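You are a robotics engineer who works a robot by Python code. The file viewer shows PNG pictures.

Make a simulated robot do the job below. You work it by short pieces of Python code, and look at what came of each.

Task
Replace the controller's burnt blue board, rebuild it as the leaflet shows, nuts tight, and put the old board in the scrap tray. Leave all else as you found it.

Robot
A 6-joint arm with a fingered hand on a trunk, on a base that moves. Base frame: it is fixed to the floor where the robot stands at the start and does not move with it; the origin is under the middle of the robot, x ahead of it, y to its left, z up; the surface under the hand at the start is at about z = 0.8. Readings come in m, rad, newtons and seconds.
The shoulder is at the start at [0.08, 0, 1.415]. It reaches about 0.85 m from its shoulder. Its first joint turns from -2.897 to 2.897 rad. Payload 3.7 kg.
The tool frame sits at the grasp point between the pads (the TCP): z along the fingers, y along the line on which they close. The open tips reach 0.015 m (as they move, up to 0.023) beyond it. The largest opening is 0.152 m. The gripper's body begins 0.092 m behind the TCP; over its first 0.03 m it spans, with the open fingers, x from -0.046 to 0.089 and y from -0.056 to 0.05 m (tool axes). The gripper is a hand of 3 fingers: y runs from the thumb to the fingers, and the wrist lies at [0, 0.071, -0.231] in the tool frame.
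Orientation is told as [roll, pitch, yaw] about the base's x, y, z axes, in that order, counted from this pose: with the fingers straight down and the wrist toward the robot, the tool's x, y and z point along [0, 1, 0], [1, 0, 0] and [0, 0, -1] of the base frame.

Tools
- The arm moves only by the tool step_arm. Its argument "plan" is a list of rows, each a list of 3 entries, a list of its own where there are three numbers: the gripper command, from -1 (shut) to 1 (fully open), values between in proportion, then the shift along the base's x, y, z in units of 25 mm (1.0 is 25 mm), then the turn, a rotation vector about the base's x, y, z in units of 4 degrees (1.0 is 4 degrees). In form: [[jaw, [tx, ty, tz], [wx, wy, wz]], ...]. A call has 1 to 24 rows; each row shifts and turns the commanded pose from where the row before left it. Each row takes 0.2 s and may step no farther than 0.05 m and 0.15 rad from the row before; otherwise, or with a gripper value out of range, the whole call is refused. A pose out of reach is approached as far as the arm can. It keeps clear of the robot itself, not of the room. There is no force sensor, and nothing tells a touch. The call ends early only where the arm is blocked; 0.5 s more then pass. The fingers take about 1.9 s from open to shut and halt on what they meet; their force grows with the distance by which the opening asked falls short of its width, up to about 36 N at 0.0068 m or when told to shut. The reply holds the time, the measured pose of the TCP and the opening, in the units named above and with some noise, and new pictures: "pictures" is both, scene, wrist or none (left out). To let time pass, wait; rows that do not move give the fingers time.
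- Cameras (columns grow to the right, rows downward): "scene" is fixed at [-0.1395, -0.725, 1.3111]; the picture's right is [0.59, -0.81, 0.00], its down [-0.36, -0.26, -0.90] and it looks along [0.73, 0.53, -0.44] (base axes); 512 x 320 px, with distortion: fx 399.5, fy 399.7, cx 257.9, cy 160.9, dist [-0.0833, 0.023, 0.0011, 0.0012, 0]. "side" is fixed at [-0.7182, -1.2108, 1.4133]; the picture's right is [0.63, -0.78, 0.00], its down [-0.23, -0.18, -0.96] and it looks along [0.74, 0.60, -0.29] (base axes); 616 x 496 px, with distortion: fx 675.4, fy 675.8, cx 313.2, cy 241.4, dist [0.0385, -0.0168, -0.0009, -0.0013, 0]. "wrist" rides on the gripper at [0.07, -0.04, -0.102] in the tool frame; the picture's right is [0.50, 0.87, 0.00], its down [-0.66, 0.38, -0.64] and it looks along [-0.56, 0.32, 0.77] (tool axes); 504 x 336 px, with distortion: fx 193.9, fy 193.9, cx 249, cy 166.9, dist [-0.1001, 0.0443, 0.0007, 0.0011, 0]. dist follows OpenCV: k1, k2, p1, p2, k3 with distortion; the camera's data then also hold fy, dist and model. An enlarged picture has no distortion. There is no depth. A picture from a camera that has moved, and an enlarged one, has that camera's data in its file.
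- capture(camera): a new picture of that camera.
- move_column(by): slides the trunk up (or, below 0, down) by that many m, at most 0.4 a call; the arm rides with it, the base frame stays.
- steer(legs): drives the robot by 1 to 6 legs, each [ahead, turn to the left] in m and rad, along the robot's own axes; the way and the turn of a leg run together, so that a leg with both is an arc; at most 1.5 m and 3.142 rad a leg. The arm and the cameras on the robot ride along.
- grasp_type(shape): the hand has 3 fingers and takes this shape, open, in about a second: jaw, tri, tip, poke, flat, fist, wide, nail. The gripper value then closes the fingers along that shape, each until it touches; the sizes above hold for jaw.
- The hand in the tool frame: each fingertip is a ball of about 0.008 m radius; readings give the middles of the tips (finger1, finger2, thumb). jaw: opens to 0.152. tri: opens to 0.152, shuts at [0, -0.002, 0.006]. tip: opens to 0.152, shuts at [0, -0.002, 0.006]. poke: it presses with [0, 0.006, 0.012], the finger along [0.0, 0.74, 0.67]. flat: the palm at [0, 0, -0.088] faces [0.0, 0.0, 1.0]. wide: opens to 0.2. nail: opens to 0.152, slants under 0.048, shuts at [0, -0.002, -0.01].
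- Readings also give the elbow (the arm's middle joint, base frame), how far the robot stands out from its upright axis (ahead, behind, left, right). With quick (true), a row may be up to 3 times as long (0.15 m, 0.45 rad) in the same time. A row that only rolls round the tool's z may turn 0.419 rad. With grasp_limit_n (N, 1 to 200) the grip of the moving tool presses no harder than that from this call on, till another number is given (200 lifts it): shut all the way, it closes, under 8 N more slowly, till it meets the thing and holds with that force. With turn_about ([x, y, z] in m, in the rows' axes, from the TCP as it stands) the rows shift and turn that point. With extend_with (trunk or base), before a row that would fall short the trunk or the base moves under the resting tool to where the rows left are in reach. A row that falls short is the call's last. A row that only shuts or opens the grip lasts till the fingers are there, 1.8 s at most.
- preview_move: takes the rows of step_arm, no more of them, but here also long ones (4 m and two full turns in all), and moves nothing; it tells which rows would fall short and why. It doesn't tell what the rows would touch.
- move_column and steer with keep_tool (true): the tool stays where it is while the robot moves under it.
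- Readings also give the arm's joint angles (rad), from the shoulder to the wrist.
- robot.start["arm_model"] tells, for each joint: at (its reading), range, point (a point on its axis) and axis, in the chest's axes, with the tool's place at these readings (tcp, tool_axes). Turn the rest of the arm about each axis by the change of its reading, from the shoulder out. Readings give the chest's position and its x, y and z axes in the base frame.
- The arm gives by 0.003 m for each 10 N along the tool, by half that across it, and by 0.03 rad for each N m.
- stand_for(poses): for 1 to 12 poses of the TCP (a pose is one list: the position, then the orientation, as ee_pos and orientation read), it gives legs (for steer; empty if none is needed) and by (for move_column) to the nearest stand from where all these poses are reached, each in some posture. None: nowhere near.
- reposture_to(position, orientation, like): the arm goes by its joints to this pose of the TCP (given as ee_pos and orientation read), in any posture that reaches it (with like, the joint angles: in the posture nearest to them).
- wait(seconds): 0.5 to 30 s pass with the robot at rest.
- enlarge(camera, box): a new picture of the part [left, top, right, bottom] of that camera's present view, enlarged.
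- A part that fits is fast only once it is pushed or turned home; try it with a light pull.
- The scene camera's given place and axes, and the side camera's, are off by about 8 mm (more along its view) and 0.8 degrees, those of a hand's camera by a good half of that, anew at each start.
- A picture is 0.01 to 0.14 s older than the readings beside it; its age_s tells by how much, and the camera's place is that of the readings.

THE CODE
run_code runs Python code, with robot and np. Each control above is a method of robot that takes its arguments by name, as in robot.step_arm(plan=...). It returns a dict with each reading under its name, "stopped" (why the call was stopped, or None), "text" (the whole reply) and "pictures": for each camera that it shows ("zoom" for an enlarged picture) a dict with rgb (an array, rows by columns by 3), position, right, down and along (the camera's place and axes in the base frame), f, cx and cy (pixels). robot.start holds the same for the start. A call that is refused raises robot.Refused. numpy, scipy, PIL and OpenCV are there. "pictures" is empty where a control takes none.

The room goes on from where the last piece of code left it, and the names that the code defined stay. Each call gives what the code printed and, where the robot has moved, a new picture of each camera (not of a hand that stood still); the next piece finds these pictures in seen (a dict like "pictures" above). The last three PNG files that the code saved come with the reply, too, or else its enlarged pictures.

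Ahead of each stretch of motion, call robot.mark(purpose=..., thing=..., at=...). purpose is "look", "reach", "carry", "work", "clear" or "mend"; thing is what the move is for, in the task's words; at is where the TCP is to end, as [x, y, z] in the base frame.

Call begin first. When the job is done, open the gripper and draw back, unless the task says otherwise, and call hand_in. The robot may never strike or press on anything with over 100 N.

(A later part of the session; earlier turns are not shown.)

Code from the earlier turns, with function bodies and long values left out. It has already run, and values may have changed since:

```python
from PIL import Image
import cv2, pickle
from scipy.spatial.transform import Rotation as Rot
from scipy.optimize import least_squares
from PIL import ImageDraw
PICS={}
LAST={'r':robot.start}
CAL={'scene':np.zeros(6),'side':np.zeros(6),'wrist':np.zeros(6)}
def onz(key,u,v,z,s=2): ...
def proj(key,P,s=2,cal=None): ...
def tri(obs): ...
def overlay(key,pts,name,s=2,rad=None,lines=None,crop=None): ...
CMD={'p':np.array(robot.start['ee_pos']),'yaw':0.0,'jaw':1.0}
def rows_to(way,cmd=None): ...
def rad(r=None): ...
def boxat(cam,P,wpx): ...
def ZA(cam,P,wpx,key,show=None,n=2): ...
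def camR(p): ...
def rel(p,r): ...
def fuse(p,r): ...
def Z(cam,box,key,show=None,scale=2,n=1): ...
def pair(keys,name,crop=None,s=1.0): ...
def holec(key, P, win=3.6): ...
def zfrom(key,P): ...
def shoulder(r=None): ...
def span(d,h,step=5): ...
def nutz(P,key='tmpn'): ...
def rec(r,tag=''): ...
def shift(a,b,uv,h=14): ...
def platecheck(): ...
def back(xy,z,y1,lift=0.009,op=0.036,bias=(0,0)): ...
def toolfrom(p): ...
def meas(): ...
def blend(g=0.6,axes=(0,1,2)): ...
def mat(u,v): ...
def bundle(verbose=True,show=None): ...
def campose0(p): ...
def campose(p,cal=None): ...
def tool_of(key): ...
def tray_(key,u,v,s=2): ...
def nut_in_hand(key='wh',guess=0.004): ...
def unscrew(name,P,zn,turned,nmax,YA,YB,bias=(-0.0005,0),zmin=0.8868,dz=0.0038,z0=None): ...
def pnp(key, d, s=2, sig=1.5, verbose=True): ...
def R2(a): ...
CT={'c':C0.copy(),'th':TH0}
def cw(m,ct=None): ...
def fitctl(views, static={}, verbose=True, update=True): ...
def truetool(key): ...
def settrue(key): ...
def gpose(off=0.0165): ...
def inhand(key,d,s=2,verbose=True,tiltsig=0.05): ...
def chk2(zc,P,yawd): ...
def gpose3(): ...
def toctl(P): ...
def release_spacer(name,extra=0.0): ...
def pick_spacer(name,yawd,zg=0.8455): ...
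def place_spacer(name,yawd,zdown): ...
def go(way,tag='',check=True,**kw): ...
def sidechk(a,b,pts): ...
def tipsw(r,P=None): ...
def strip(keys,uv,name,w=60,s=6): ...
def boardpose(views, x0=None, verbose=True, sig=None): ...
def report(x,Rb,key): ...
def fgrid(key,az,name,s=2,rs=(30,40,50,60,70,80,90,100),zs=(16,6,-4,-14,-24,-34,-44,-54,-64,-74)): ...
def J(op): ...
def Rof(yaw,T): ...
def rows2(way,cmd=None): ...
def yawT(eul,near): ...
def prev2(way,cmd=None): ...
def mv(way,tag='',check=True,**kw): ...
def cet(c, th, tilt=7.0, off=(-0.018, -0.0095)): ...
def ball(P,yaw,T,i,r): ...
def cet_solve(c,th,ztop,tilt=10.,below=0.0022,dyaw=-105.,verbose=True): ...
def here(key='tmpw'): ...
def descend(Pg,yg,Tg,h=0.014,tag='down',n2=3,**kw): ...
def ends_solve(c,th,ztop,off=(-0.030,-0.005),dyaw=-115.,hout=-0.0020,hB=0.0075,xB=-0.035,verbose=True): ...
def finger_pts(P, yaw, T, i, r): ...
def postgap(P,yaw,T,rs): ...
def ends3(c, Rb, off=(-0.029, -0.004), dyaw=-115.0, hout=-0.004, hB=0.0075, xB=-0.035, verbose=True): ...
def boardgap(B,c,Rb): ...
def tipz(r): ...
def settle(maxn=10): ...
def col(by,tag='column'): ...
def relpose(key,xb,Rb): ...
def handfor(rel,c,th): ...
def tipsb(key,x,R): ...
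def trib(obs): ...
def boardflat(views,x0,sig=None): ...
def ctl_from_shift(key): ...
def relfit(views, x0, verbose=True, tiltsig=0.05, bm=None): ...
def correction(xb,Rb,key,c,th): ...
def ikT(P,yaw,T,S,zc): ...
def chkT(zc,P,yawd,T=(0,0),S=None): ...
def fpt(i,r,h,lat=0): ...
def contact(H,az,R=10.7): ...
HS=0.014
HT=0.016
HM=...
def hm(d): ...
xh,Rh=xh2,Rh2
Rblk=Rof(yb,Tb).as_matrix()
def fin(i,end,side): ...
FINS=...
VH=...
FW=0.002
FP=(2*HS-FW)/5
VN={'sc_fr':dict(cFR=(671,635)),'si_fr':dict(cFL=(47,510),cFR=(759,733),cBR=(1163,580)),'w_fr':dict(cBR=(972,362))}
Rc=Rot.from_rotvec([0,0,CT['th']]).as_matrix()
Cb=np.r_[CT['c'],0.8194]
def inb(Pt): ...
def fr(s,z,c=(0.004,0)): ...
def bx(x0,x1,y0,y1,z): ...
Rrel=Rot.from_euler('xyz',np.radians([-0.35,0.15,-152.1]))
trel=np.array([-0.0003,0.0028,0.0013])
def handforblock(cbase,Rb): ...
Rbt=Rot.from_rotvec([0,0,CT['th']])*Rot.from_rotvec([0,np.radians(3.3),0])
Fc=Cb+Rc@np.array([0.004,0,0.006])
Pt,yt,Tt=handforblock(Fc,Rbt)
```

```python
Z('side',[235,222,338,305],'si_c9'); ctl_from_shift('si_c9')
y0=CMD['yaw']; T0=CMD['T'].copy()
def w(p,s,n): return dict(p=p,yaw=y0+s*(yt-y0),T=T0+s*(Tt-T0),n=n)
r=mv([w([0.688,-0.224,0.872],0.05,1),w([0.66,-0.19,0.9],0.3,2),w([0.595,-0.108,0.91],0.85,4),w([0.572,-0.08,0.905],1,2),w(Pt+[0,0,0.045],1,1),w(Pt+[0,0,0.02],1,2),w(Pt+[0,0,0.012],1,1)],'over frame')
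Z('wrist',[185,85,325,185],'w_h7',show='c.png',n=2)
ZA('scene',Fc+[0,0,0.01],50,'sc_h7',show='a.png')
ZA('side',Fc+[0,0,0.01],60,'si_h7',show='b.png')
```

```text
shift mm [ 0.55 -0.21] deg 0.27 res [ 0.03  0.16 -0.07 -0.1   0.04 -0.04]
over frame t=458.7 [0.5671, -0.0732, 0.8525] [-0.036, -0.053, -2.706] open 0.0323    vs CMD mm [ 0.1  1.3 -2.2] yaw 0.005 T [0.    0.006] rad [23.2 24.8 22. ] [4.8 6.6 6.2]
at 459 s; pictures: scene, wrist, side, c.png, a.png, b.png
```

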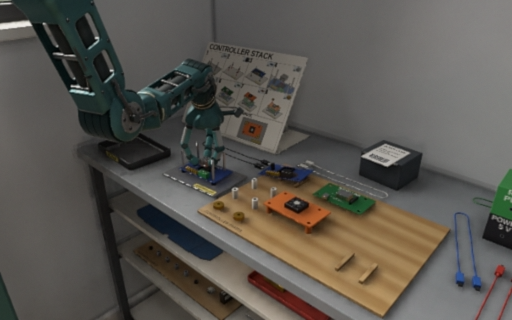

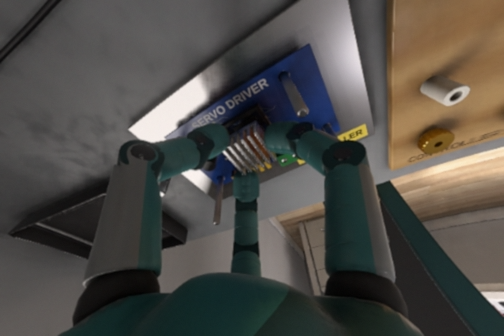

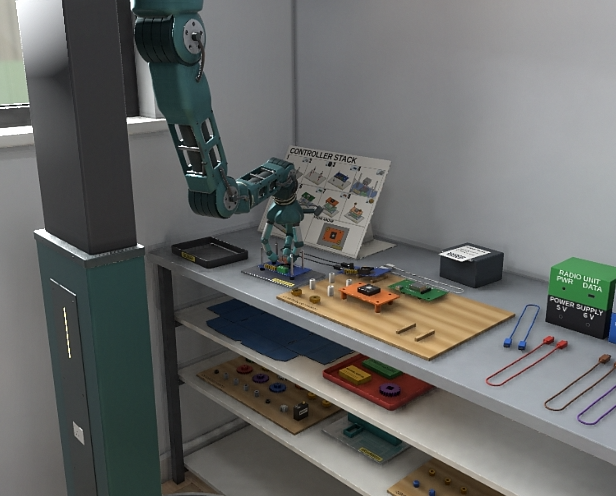

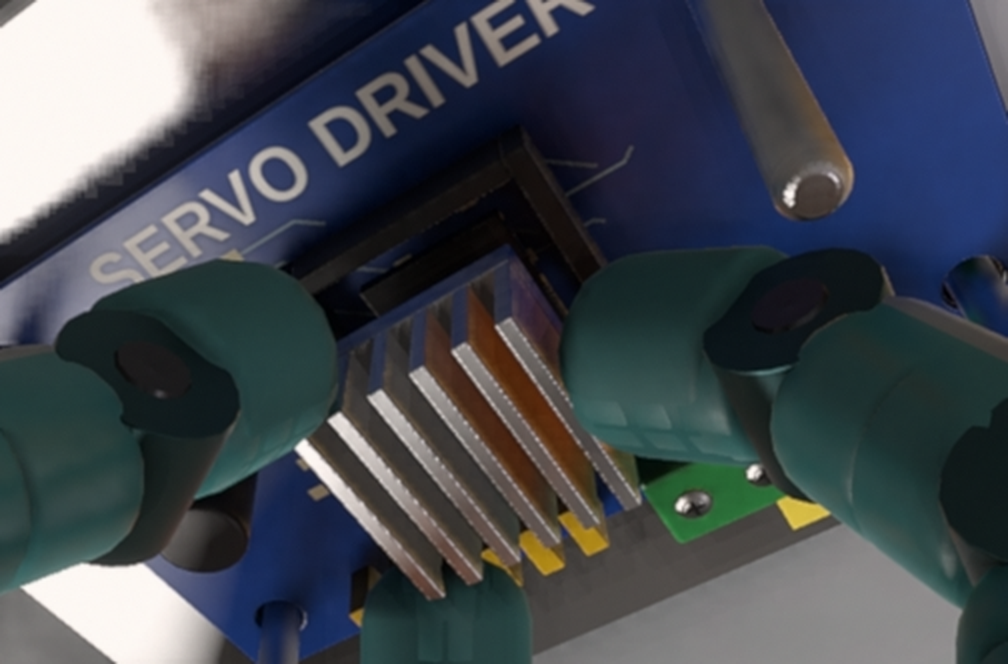

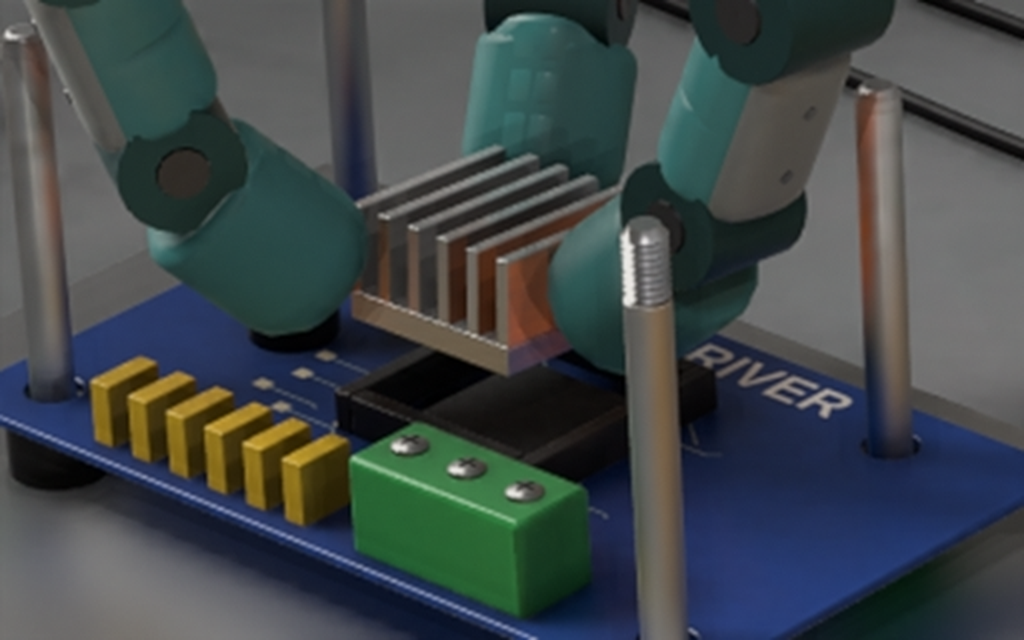

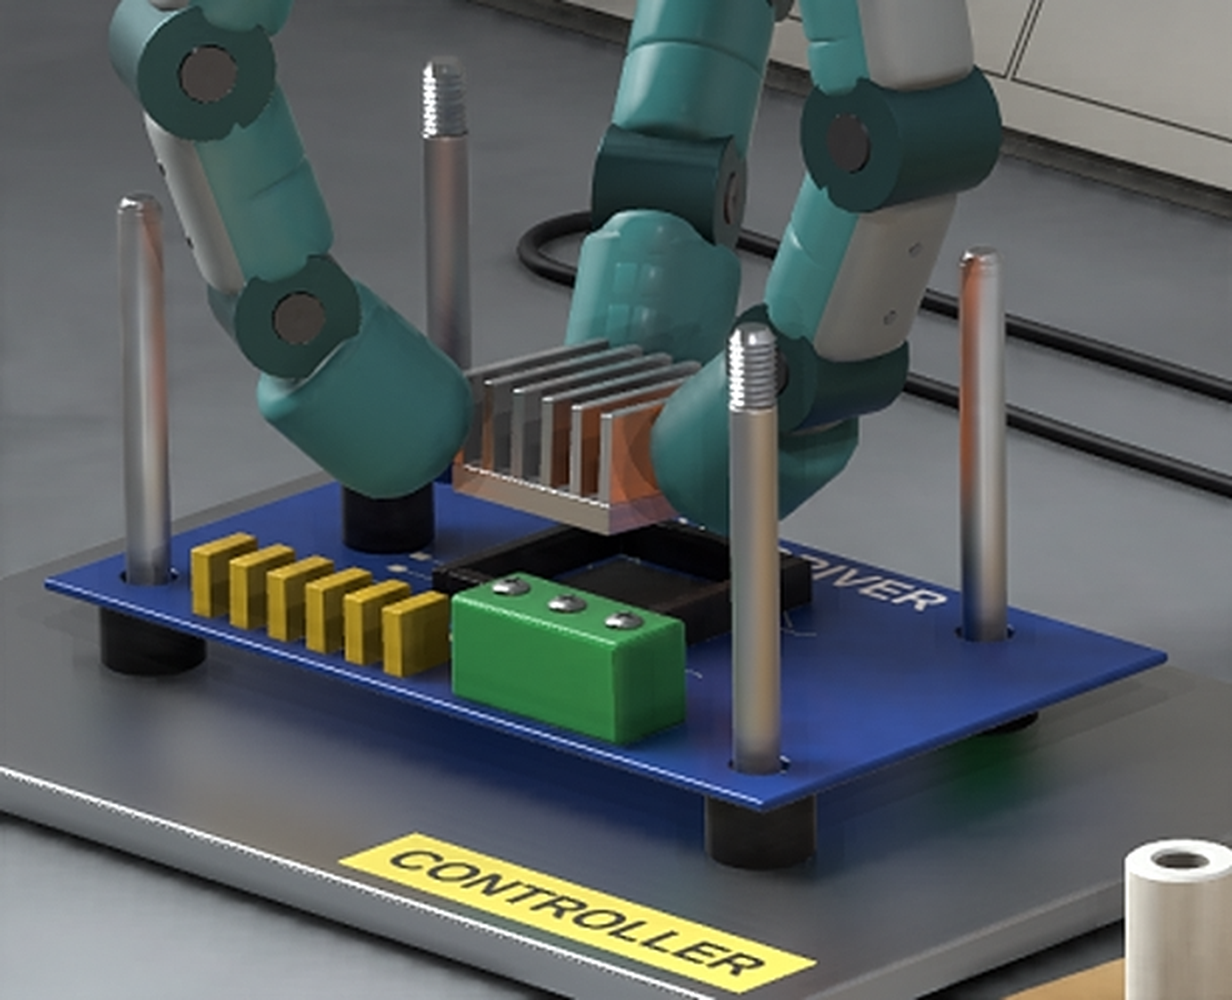

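```python
def gam(key,name,g=0.5,s=2,lines=None,pts=None):
    p=PICS[key]; a=(255*(np.clip(p['rgb'],0,255)/255.)**g).astype(np.uint8); im=Image.fromarray(a); im=im.resize((im.width*s,im.height*s),Image.LANCZOS); d=ImageDraw.Draw(im)
    for L in (lines or []): d.line([tuple(x) for x in proj(key,np.array(L),s)],fill=(255,0,0))
    for Q in (pts or []):
        u,v=proj(key,np.array(Q),s); d.line([u-5,v,u+5,v],fill=(255,0,0)); d.line([u,v-5,u,v+5],fill=(255,0,0))
    im.save(name)
Z('wrist',[208,98,298,168],'w_h8',n=4); gam('w_h8','c.png')
ZA('scene',Fc+[0,0,0.008],30,'sc_h8',n=4); gam('sc_h8','a.png')
ZA('side',Fc+[0,0,0.008],30,'si_h8',n=4); gam('si_h8','b.png')
```

```text
at 459 s; pictures: c.png, a.png, b.png
```

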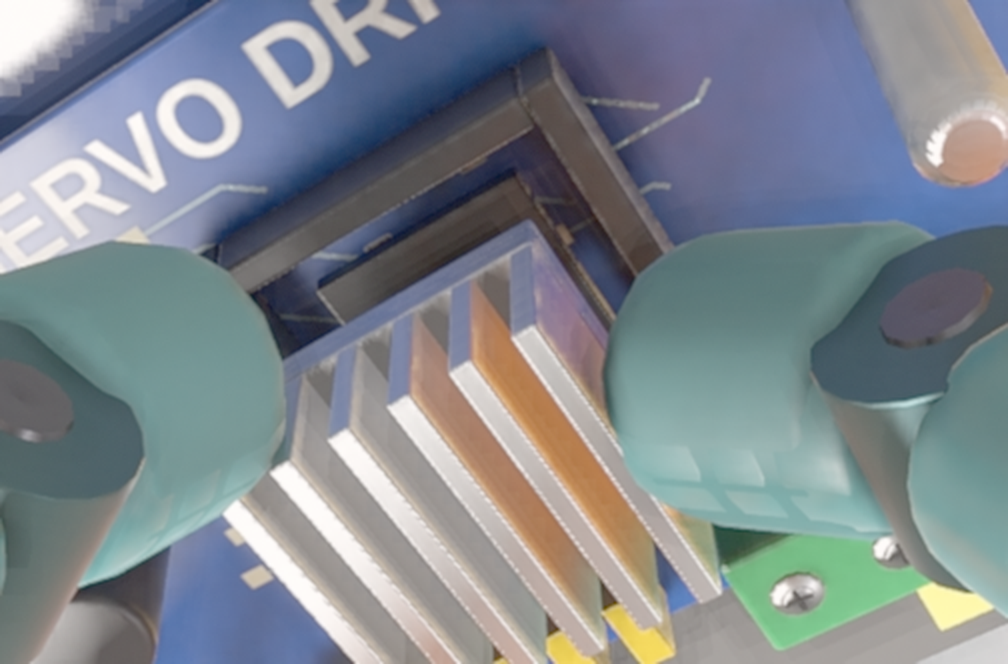

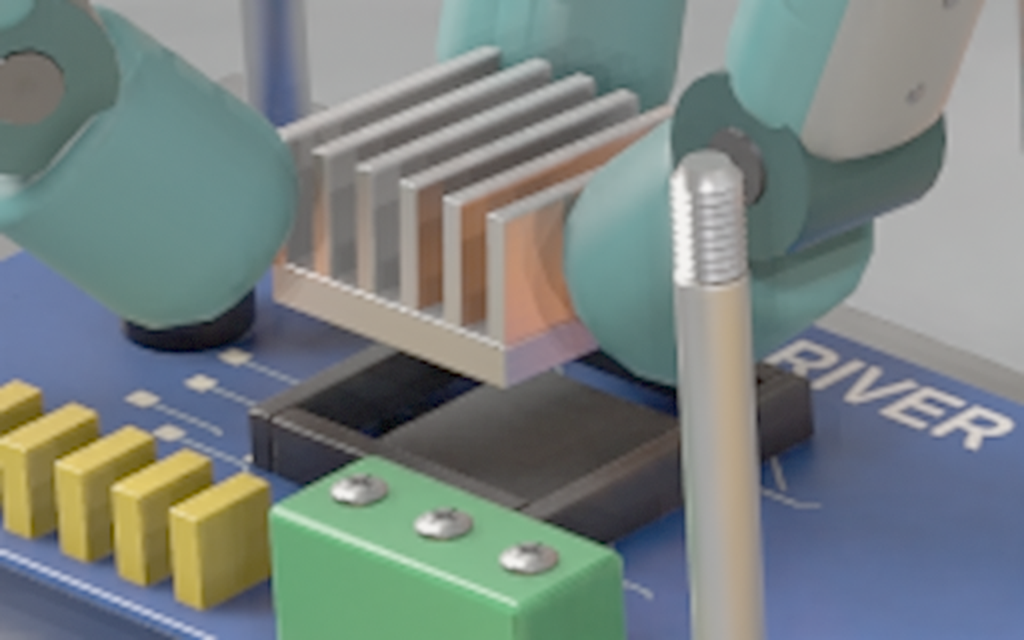

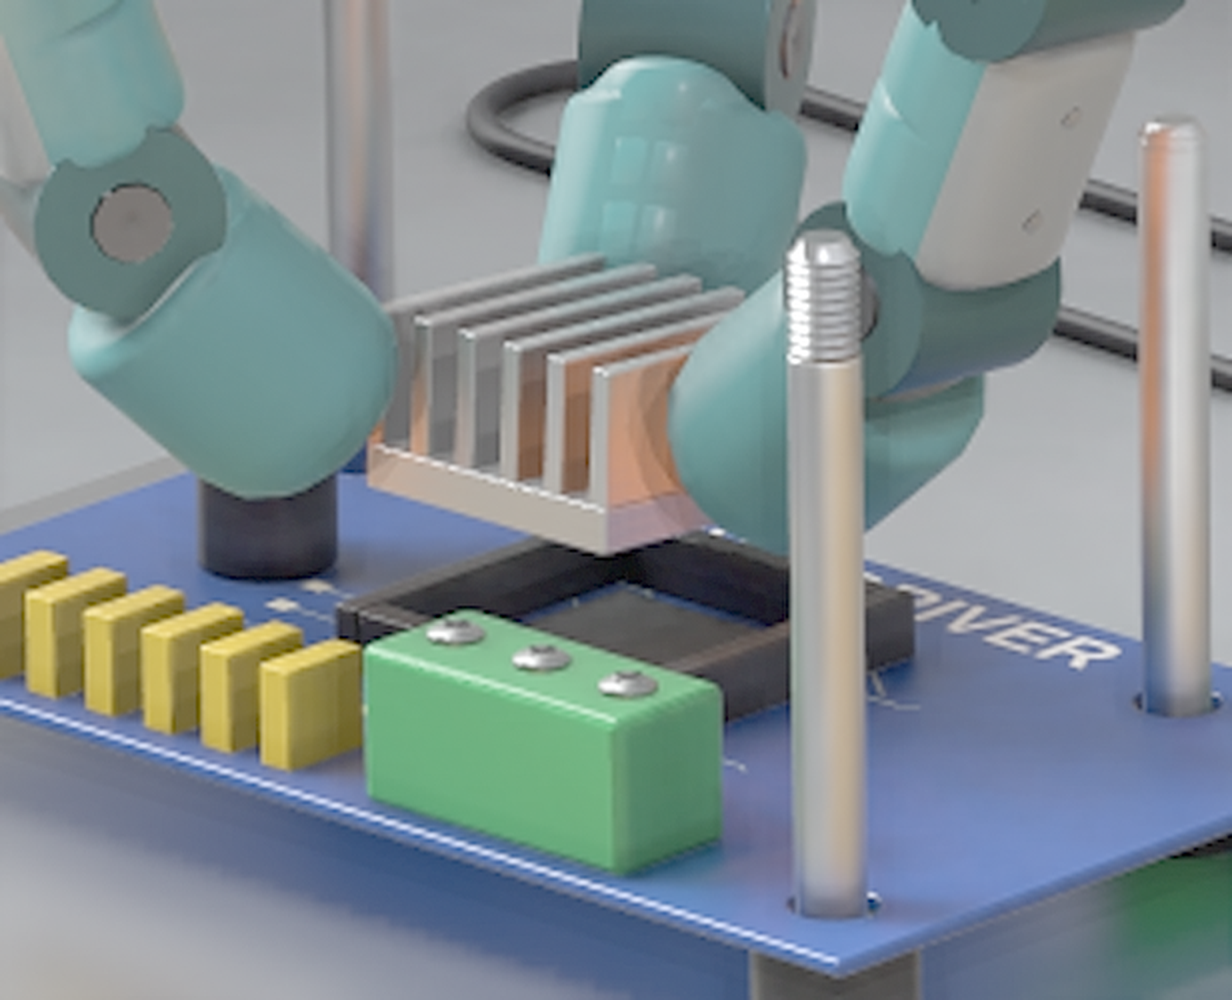

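```python
def hsfit(views,verbose=True,dims=None):
    keys=list(views); nn=[6 if PICS[k]['cam']=='wrist' else 2 for k in keys]; off=np.r_[12,12+np.cumsum(nn)]
    def pr(k,X,v):
        p=PICS[k]; o,R=campose0(p); c=CAL[p['cam']].copy()
        if len(v)==6: c=c+v
        o=o+R@c[:3]; R=R@cv2.Rodrigues(c[3:])[0]; q=(X-o)@R
        uv=(q[:,:2]/q[:,2:]*p['f']+[p['cx'],p['cy']]+.5)*2-.5
        return uv+(v*1e4 if len(v)==2 else 0)
    SG=dict(NL=(-1,1),NR=(-1,-1),FR=(1,-1),FL=(1,1))
    def f(x,det=False):
        R=Rot.from_euler('xyz',x[3:6]).as_matrix(); Rf=Rot.from_rotvec([0,0,x[8]]).as_matrix(); res=[]
        def fp(n):
            s={'o':x[9],'i':x[10],'c':x[11]}[n[0]]; z=0.002 if n[0]=='c' else (0.006 if n[1]=='t' else 0); a,b=SG[n[2:]]
            return np.r_[x[6:8],0.8194]+Rf@np.array([a*s,b*s,z])
        for i,k in enumerate(keys):
            b,c=views[k]; X=[x[:3]+R@np.array(HM[n] if isinstance(n,str) else n) for n in b]+[fp(n) for n in c]
            v=x[off[i]:off[i+1]]; e=pr(k,np.array(X),v)-np.array(list(b.values())+list(c.values()),float)
            if det: print('  ',k,np.round(e,1).tolist())
            res+=[e.ravel()/1.5,v/(np.array([.001]*3+[.003]*3) if len(v)==6 else 0.0008)]
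        pri=[] if dims is None else (x[9:12]-dims)/1e-4
        return np.r_[np.concatenate(res),(x[8]-CT['th'])/0.01,pri]
    P0=CMD['p']; x0=np.r_[P0,0,0.05,CT['th'],Fc[:2],CT['th'],0.0178,0.0148,0.011,np.zeros(sum(nn))]
    s=least_squares(f,x0,x_scale=1e-3,loss='soft_l1',f_scale=2); x=s.x; R=Rot.from_euler('xyz',x[3:6]).as_matrix(); Rf=Rot.from_rotvec([0,0,x[8]]).as_matrix(); F=np.r_[x[6:8],0.8254]
    if verbose:
        f(x,True); print('frame',x[6:8].round(4),np.degrees(x[8]).round(2),'dims',(x[9:12]*1e3).round(2))
        print('block base centre in frame',((x[:3]+R@[0,0,-HT]-F)@Rf*1e3).round(2),'rpy',np.degrees(Rot.from_matrix(Rf.T@R).as_euler('xyz')).round(2))
        print({n:((x[:3]+R@np.array(HM[n])-F)@Rf*1e3).round(1).tolist() for n in ['bNL','bNR','bFR','bFL']})
    return x[:12],R,F,Rf
V8={'w_h8':({fin(0,'F','R'):(535,325),fin(0,'F','L'):(512,336),fin(1,'F','R'):(472,360),fin(1,'F','L'):(450,372),fin(2,'F','R'):(410,395),fin(2,'F','L'):(388,406),fin(3,'F','R'):(350,429),fin(3,'F','L'):(329,440),fin(4,'F','R'):(290,461),fin(4,'F','L'):(270,472),fin(0,'N','R'):(722,592),fin(0,'N','L'):(699,602),fin(1,'N','R'):(662,621),fin(1,'N','L'):(641,630),'bFR':(531,220)},
 dict(obFR=(548,46),itFR=(536,124),itFL=(250,295),ctFR=(518,173),ctFL=(318,288))),
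'sc_h8':(dict(tNR=(501,220),bNR=(505,387),bNL=(274,298),tFL=(487,46)),dict(otNL=(250,410),otFR=(806,380),obFR=(814,434),obNL=(254,462),itNR=(528,504),itNL=(296,405))),
'si_h8':(dict(tNR=(607,374),bNR=(606,555),bNL=(368,485),tFL=(592,254)),dict(otNL=(336,606),otFR=(914,594),obFR=(915,656),itNL=(390,606)))}
x8,R8,F8,Rf8=hsfit(V8)
```

```text
w_h8 [[-0.6, 0.4], [-2.0, 2.9], [-0.6, 0.3], [-2.4, 1.4], [0.2, -0.9], [-0.9, 0.9], [0.7, -2.0], [-0.7, -0.6], [2.9, -2.0], [1.1, -1.0], [0.7, 0.1], [0.9, 0.8], [1.9, -1.3], [0.7, 0.1], [-0.2, -2.4], [0.3, -0.8], [3.1, 4.6], [-6.3, 3.5], [-0.9, 0.3], [-0.2, -1.5]]
   sc_h8 [[-0.4, -2.1], [-1.6, 1.1], [-4.6, 3.6], [1.8, -4.9], [-0.7, -1.8], [3.0, -1.2], [-2.1, 5.1], [-0.4, 6.7], [3.9, -4.0], [1.3, 0.7]]
   si_h8 [[1.8, -1.5], [-1.4, 0.7], [-3.5, 3.9], [2.6, -4.6], [2.6, -0.6], [-0.0, 0.1], [-0.2, 4.7], [-2.2, -1.5]]
frame [ 0.5671 -0.0771] -3.34 dims [17.32 14.37 10.  ]
block base centre in frame [-1.63  1.65  9.76] rpy [-0.35  3.57  1.2 ]
{'bNL': [-15.9, 15.4, 10.5], 'bNR': [-15.3, -12.6, 10.7], 'bFR': [12.6, -12.1, 9.0], 'bFL': [12.0, 15.9, 8.8]}
at 459 s; pictures: none, as the robot has not moved
```

```python
def hs_corr(x,R,F,Rf,key,cb,rpy):
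    P,E=truetool(key); Rd=Rf@Rot.from_euler('xyz',np.radians(rpy)).as_matrix(); dR=Rd@R.T
    base=x[:3]+R@[0,0,-HT]; Pn=F+Rf@(np.array(cb)*1e-3)+dR@(P-base)
    y,T=yawT((Rot.from_matrix(dR)*Rof(CMD['yaw'],CMD['T'])).as_euler('xyz'),CMD['yaw'])
    print('correction mm',((Pn-P)*1e3).round(2),'yaw %.4f'%(y-CMD['yaw']),'T',(T-CMD['T']).round(4))
    return dict(p=CMD['p']+Pn-P,yaw=y,T=T)
w_=hs_corr(x8,R8,F8,Rf8,'w_h8',(-0.2,0.2,3.8),(2.3,3.3,0))
r=mv([dict(w_,n=3)],'align')
def hspics(t):
    Z('wrist',[208,98,298,168],'w_'+t,n=3); gam('w_'+t,'c.png')
    ZA('scene',Fc+[0,0,0.008],30,'sc_'+t,n=3); gam('sc_'+t,'a.png')
    ZA('side',Fc+[0,0,0.008],30,'si_'+t,n=3); gam('si_'+t,'b.png')
hspics('h9')
```

```text
correction mm [ 1.25 -2.35 -5.89] yaw -0.0224 T [ 0.0471 -0.0076]
align t=459.8 [0.5683, -0.0748, 0.8458] [-0.072, -0.021, -2.733] open 0.0319    vs CMD mm [ 0.  2. -3.] yaw 0.000 T [ 0.001 -0.002] rad [22.9 24.8 22. ] [5.4 6.6 6.2]
at 460 s; pictures: scene, wrist, side, c.png, a.png, b.png
```

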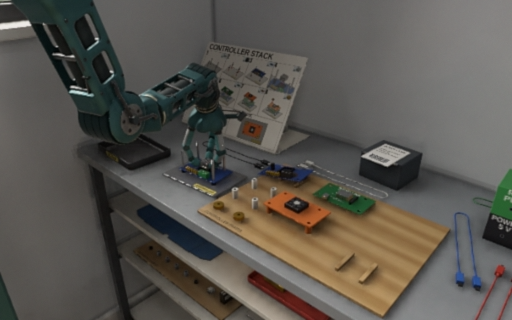

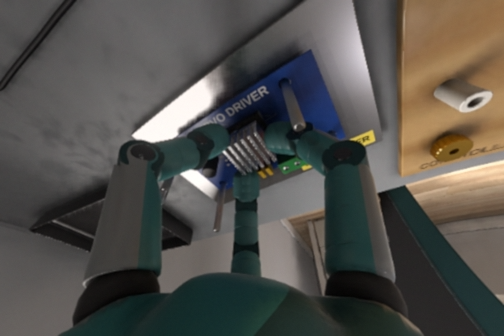

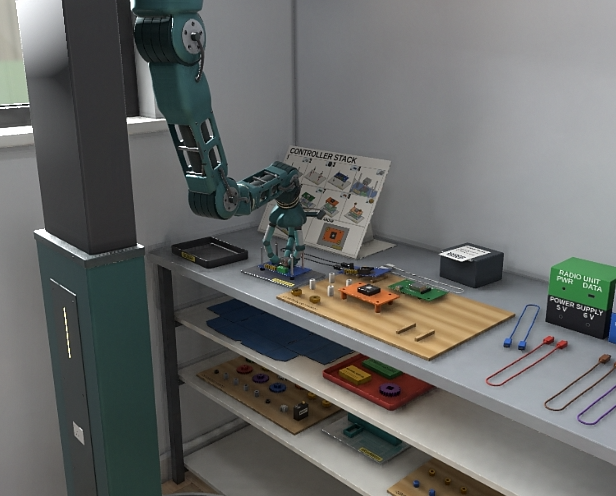

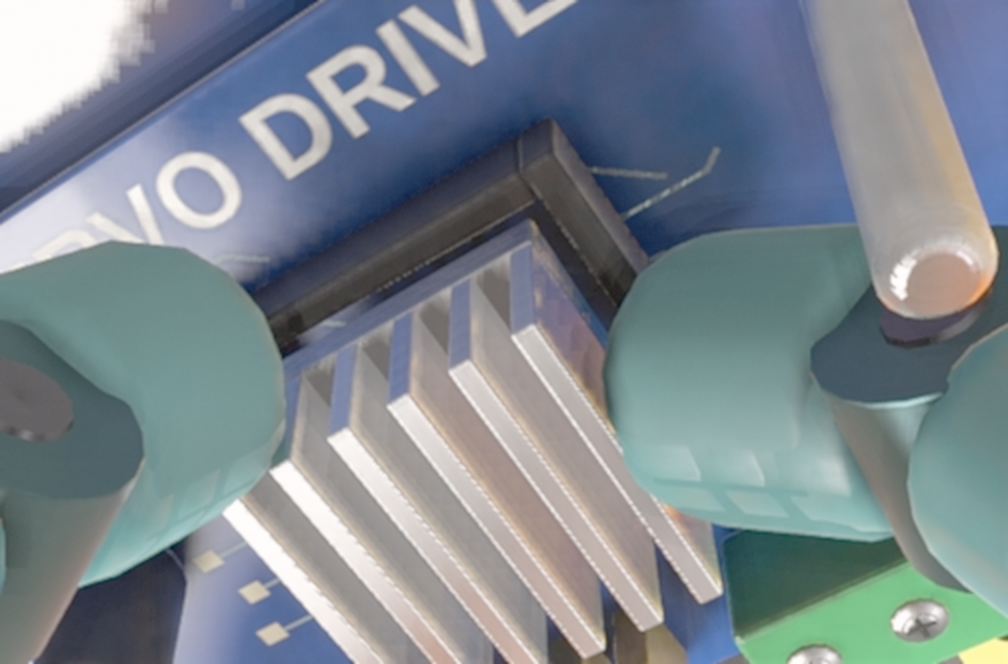

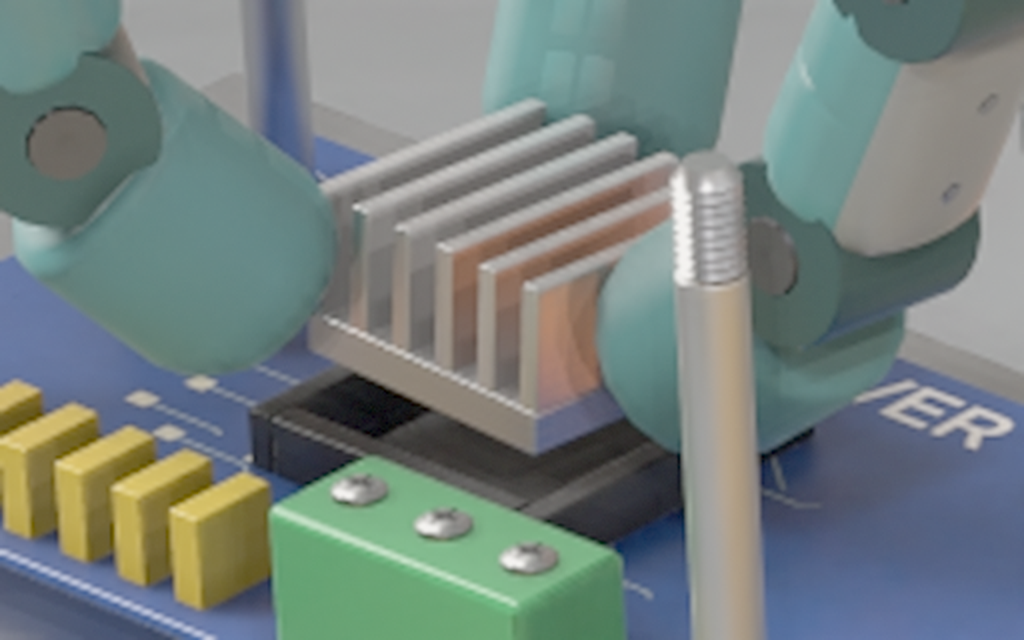

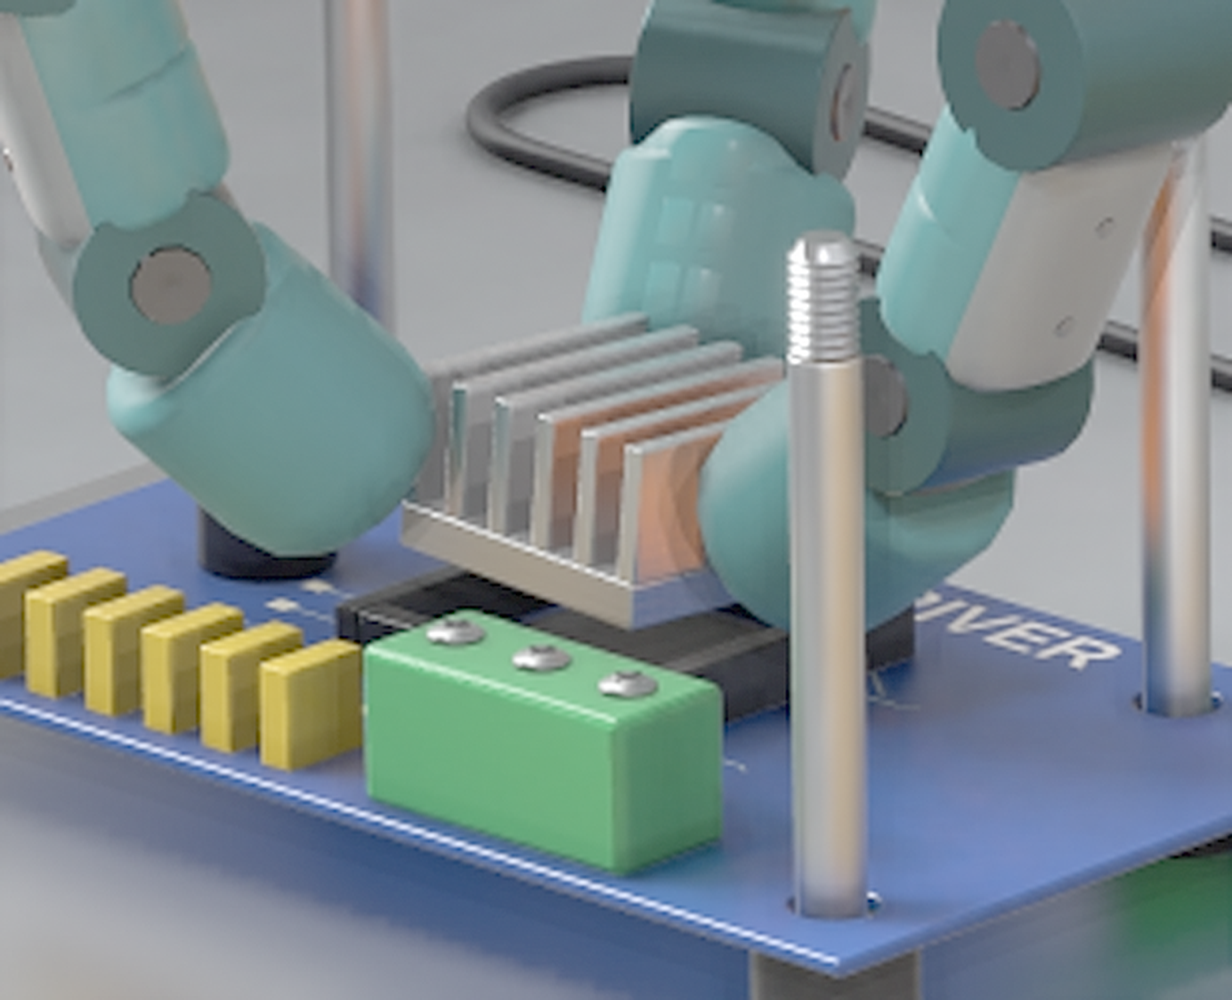

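```python
V9={'w_h9':(V8['w_h8'][0],dict(obFR=(553,116),itFR=(537,199))),
'sc_h9':(dict(tNR=(538,290),bNR=(537,456),bNL=(308,348),tFL=(530,98)),V8['sc_h8'][1]),
'si_h9':(dict(tNR=(640,454),bNR=(633,630),bNL=(402,543),tFL=(634,313)),V8['si_h8'][1])}
x9,R9,F9,Rf9=hsfit(V9,dims=np.array([0.0174,0.0144,0.01]))
def sq(F,Rf,s,z): return [F+Rf@np.array([a*s,b*s,z]) for a,b in [(1,1),(1,-1),(-1,-1),(-1,1),(1,1)]]
blk=[x9[:3]+R9@np.array(HM[n]) for n in ['bNL','bNR','bFR','bFL','bNL']]
for k,n in [('sc_h9','a.png'),('si_h9','b.png'),('w_h9','c.png')]: gam(k,n,lines=[sq(F9,Rf9,0.0144,0),sq(F9,Rf9,0.0174,0),blk])
```

```text
w_h9 [[-0.7, -0.0], [-2.1, 2.6], [-0.7, 0.1], [-2.5, 1.3], [0.0, -0.9], [-1.1, 0.9], [0.5, -1.8], [-0.9, -0.4], [2.7, -1.7], [0.9, -0.6], [1.1, 0.3], [1.2, 1.1], [2.2, -0.9], [1.0, 0.6], [-0.6, -2.1], [-2.7, -0.6], [1.7, 2.6]]
   sc_h9 [[-0.9, -0.2], [-2.9, -0.2], [-2.5, 4.2], [4.1, -3.5], [-0.8, -2.5], [3.8, -0.9], [-1.3, 5.3], [-0.5, 6.0], [3.3, -3.7], [0.4, 0.1]]
   si_h9 [[2.1, -2.5], [-0.9, 1.8], [-4.2, 4.4], [4.1, -4.0], [1.8, -1.1], [0.0, 0.3], [-0.1, 4.9], [-3.9, -2.0]]
frame [ 0.5672 -0.0769] -3.56 dims [17.35 14.44 10.  ]
block base centre in frame [0.7  0.13 3.53] rpy [2.42 3.11 0.15]
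{'bNL': [-13.3, 14.1, 4.9], 'bNR': [-13.3, -13.9, 3.7], 'bFR': [14.7, -13.8, 2.2], 'bFL': [14.7, 14.2, 3.4]}
at 460 s; pictures: a.png, b.png, c.png
```

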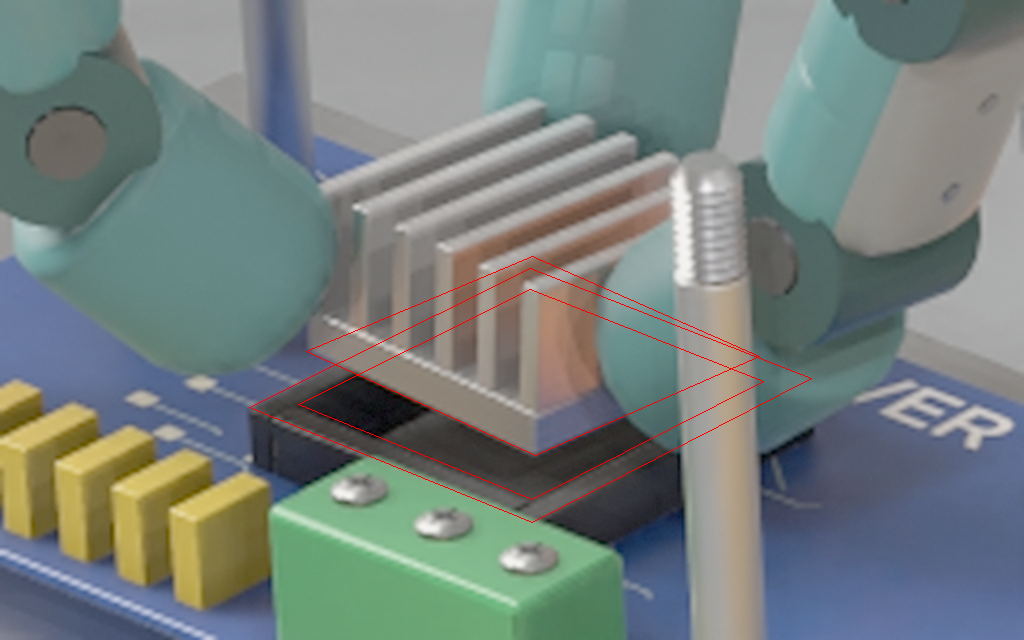

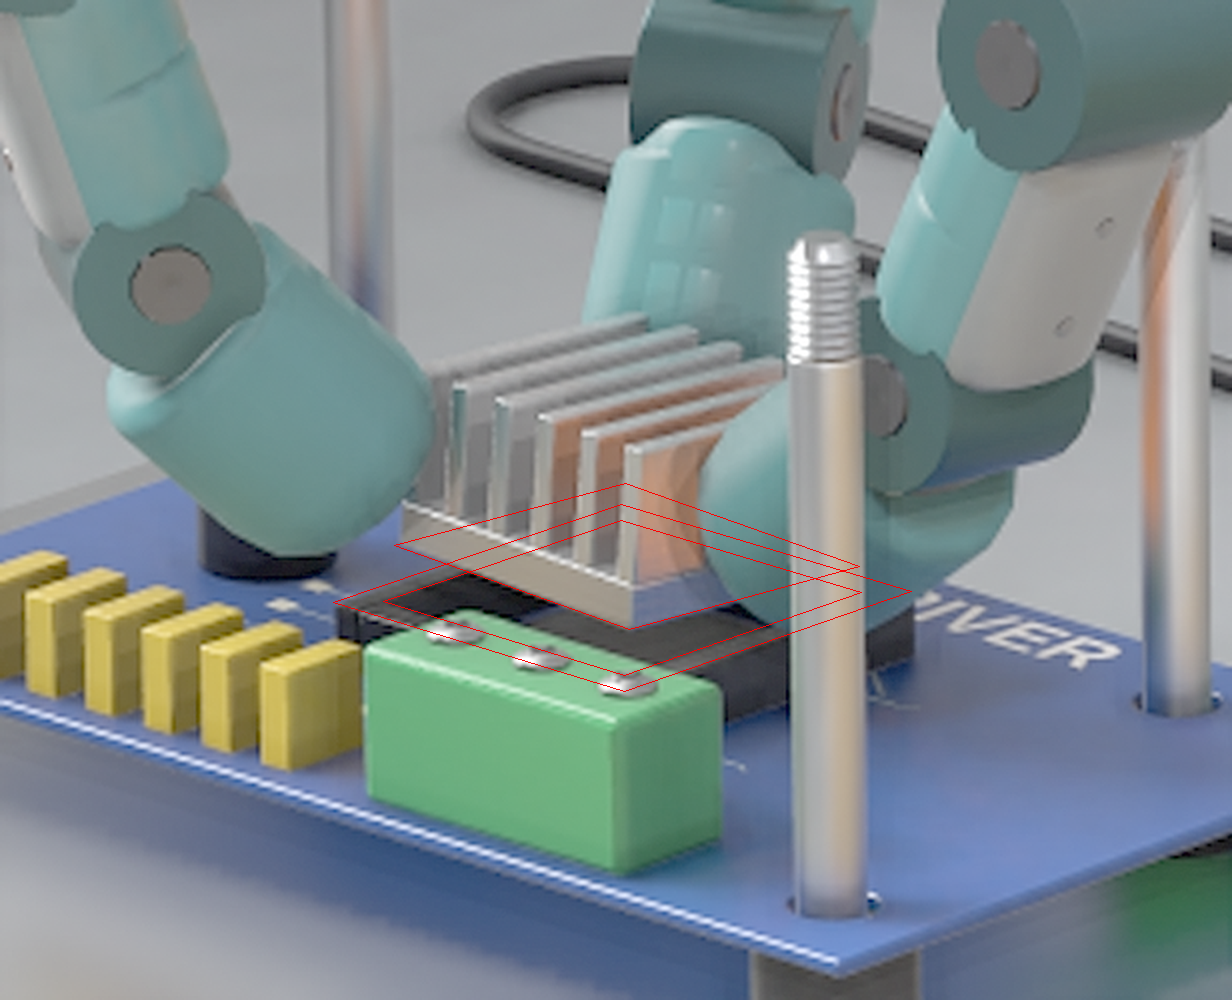

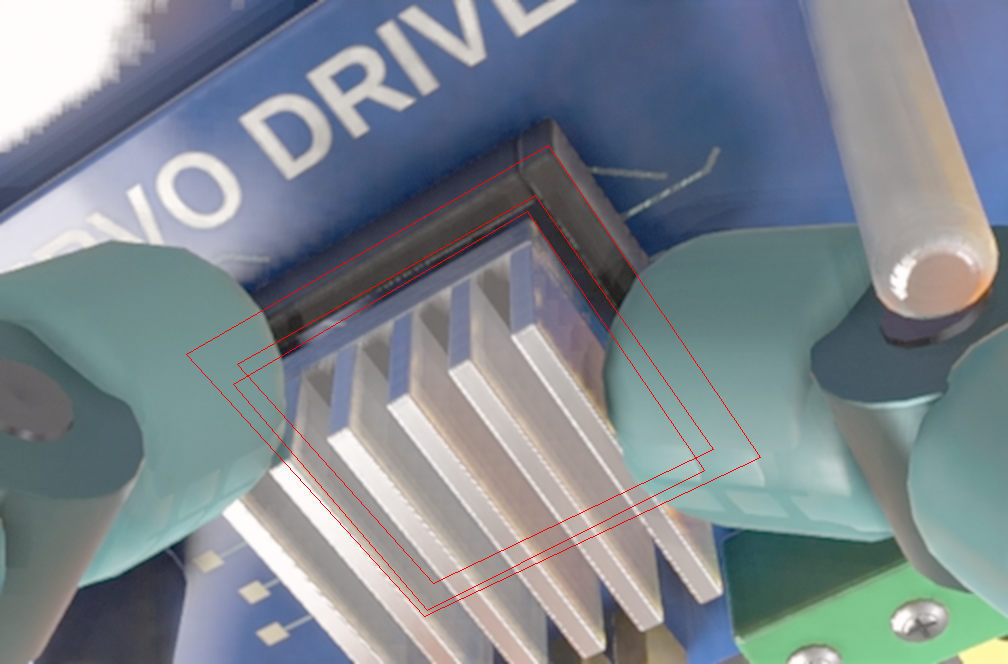

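```python
r=mv([dict(dp=[-0.0009,0,-0.001],n=1),dict(dp=[0,0,-0.003],n=2)],'enter')
hspics('ha')
```

```text
enter t=460.9 [0.568, -0.0759, 0.843] [-0.072, -0.023, -2.733] open 0.0314    vs CMD mm [ 0.6  0.9 -1.8] yaw 0.000 T [-0. -0.] rad [22.9 24.8 22. ] [5.4 6.6 6.2]
at 461 s; pictures: scene, wrist, side, c.png, a.png, b.png
```

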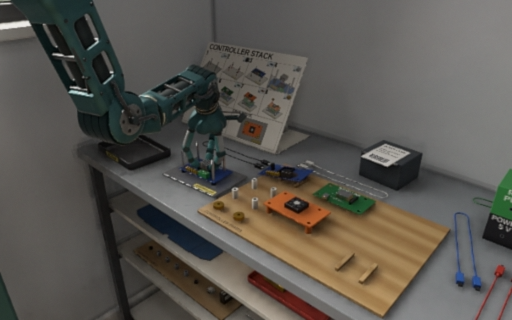

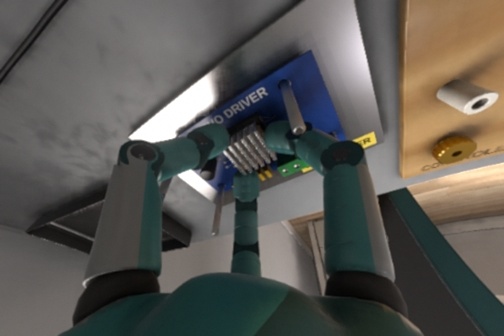

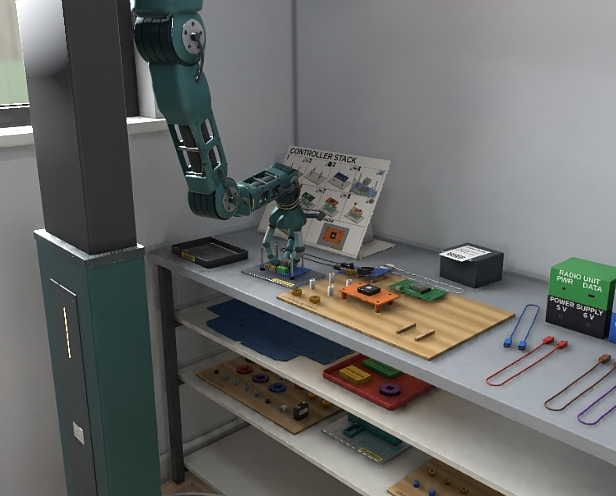

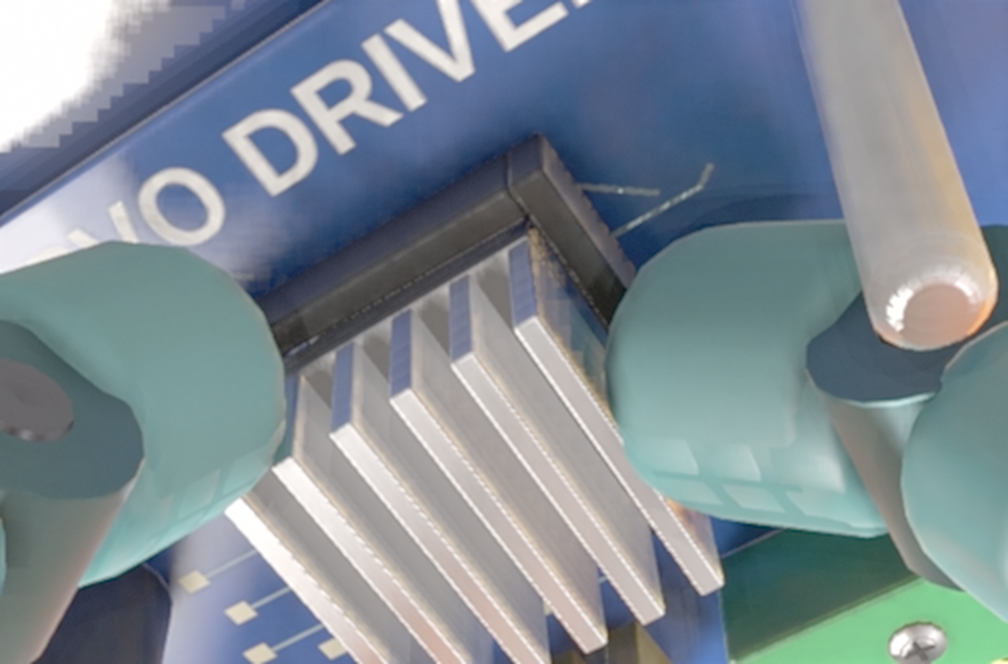

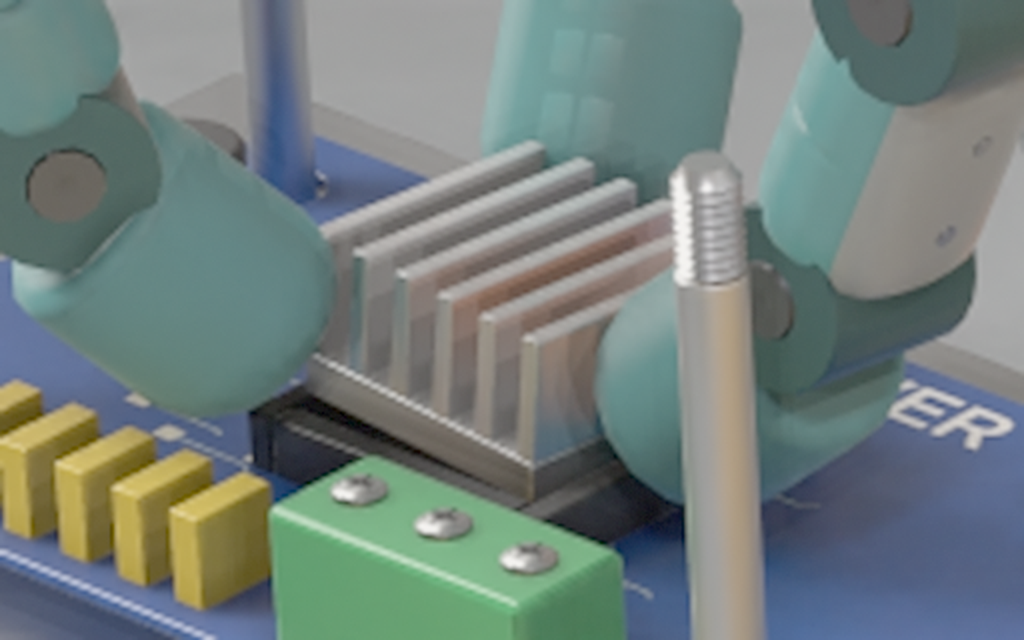

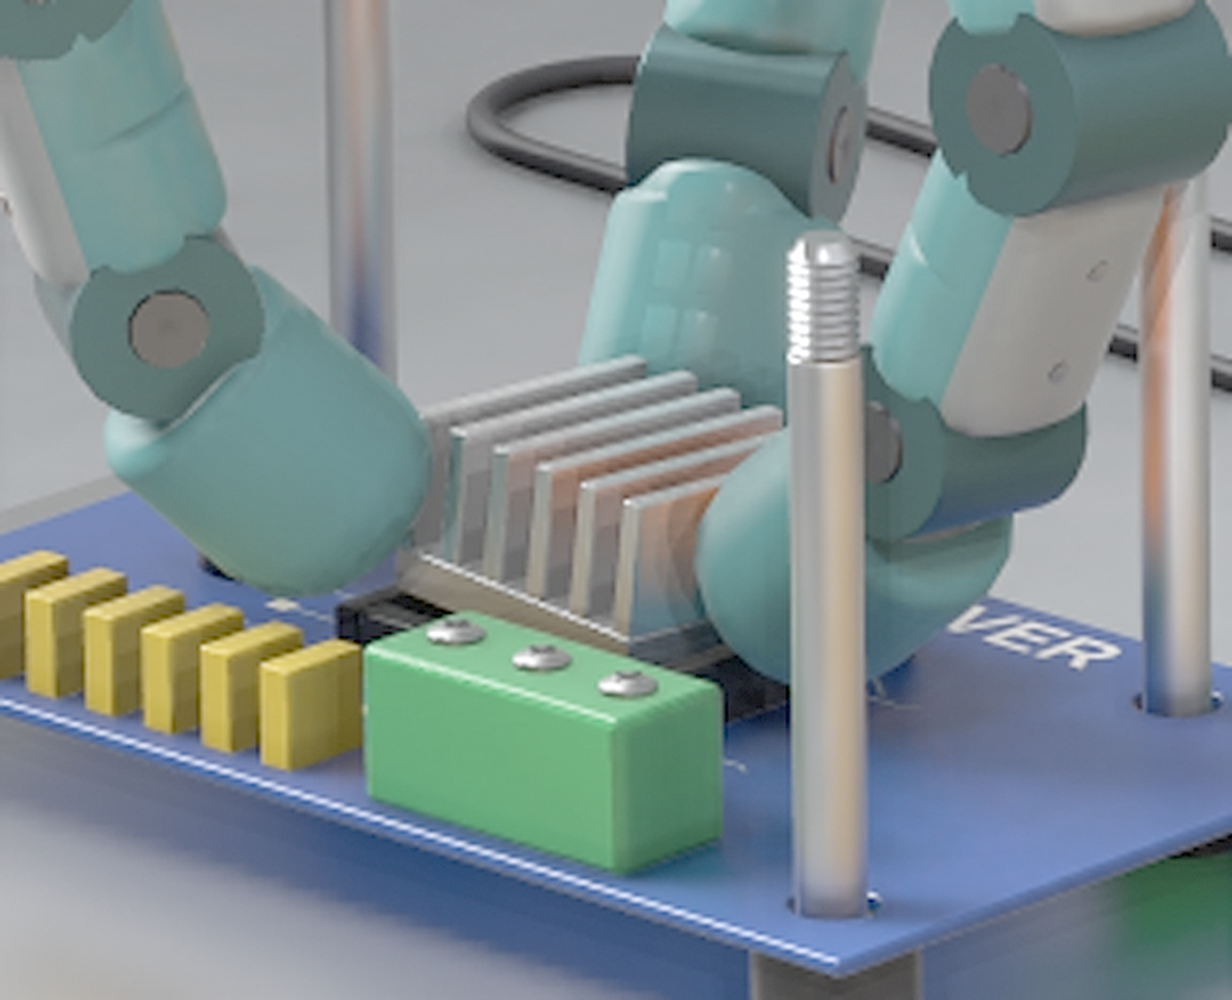

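```python
VA={'w_ha':({fin(0,'F','R'):(535,315),fin(0,'F','L'):(513,326),fin(1,'F','R'):(473,352),fin(1,'F','L'):(451,363),fin(2,'F','R'):(412,388),fin(2,'F','L'):(390,399),fin(3,'F','R'):(352,423),fin(3,'F','L'):(331,434),fin(4,'F','R'):(292,457),fin(4,'F','L'):(272,468),fin(0,'N','R'):(724,586),fin(0,'N','L'):(701,596),fin(1,'N','R'):(665,615),fin(1,'N','L'):(643,624)},dict(obFR=(541,131),itFR=(529,220))),
'sc_ha':(dict(tNR=(538,342),bNR=(533,502),bNL=(305,388),tFL=(529,140)),V8['sc_h8'][1]),
'si_ha':(dict(tNR=(637,506),bNL=(398,584),tFL=(632,355)),V8['si_h8'][1])}
xa,Ra,Fa,Rfa=hsfit(VA,dims=np.array([0.0174,0.0144,0.01]))
P,E=truetool('w_ha'); print('tips in frame',((tipsw(LAST['r'],P)-Fa)@Rfa*1e3).round(1).tolist())
```

```text
w_ha [[0.9, 0.1], [-1.5, 3.3], [-0.0, -0.5], [-1.8, 2.2], [-0.3, -1.1], [-1.4, 1.3], [0.1, -1.6], [-1.5, 0.4], [2.0, -2.1], [0.1, -0.4], [0.7, -1.3], [1.0, 0.0], [1.1, -1.1], [0.9, 1.0], [-0.0, 0.1], [-0.1, 0.4]]
   sc_ha [[-0.5, -1.7], [-3.6, 2.2], [-3.7, 2.9], [5.9, -3.6], [-1.0, -2.4], [3.7, -1.3], [-1.4, 5.0], [-0.7, 6.1], [3.6, -4.1], [0.9, 0.2]]
   si_ha [[3.2, -1.4], [-6.5, 4.6], [4.9, -1.6], [1.2, -1.0], [-0.3, 0.1], [-0.5, 4.6], [-3.7, -1.9]]
frame [ 0.5671 -0.0772] -3.46 dims [17.36 14.4  10.  ]
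block base centre in frame [-0.17  0.1  -0.5 ] rpy [4.25 3.52 0.05]
{'bNL': [-14.1, 14.0, 1.4], 'bNR': [-14.2, -13.9, -0.7], 'bFR': [13.7, -13.9, -2.4], 'bFL': [13.9, 14.1, -0.3]}
tips in frame [[-1.6, -21.6, 11.1], [-21.1, 14.3, 12.9], [19.5, 11.2, 11.0]]
at 461 s; pictures: none, as the robot has not moved
```

```python
r=mv([dict(jaw=J(0.039),n=1)],'let go')
hspics('hb')
```

```text
let go t=462.1 [0.568, -0.0759, 0.8432] [-0.072, -0.021, -2.733] open 0.039    vs CMD mm [ 0.6  0.9 -1.6] yaw 0.000 T [ 0.001 -0.002] rad [27.7 27.8 26.9] [6.2 5.7 6.2]
at 462 s; pictures: scene, wrist, side, c.png, a.png, b.png
```

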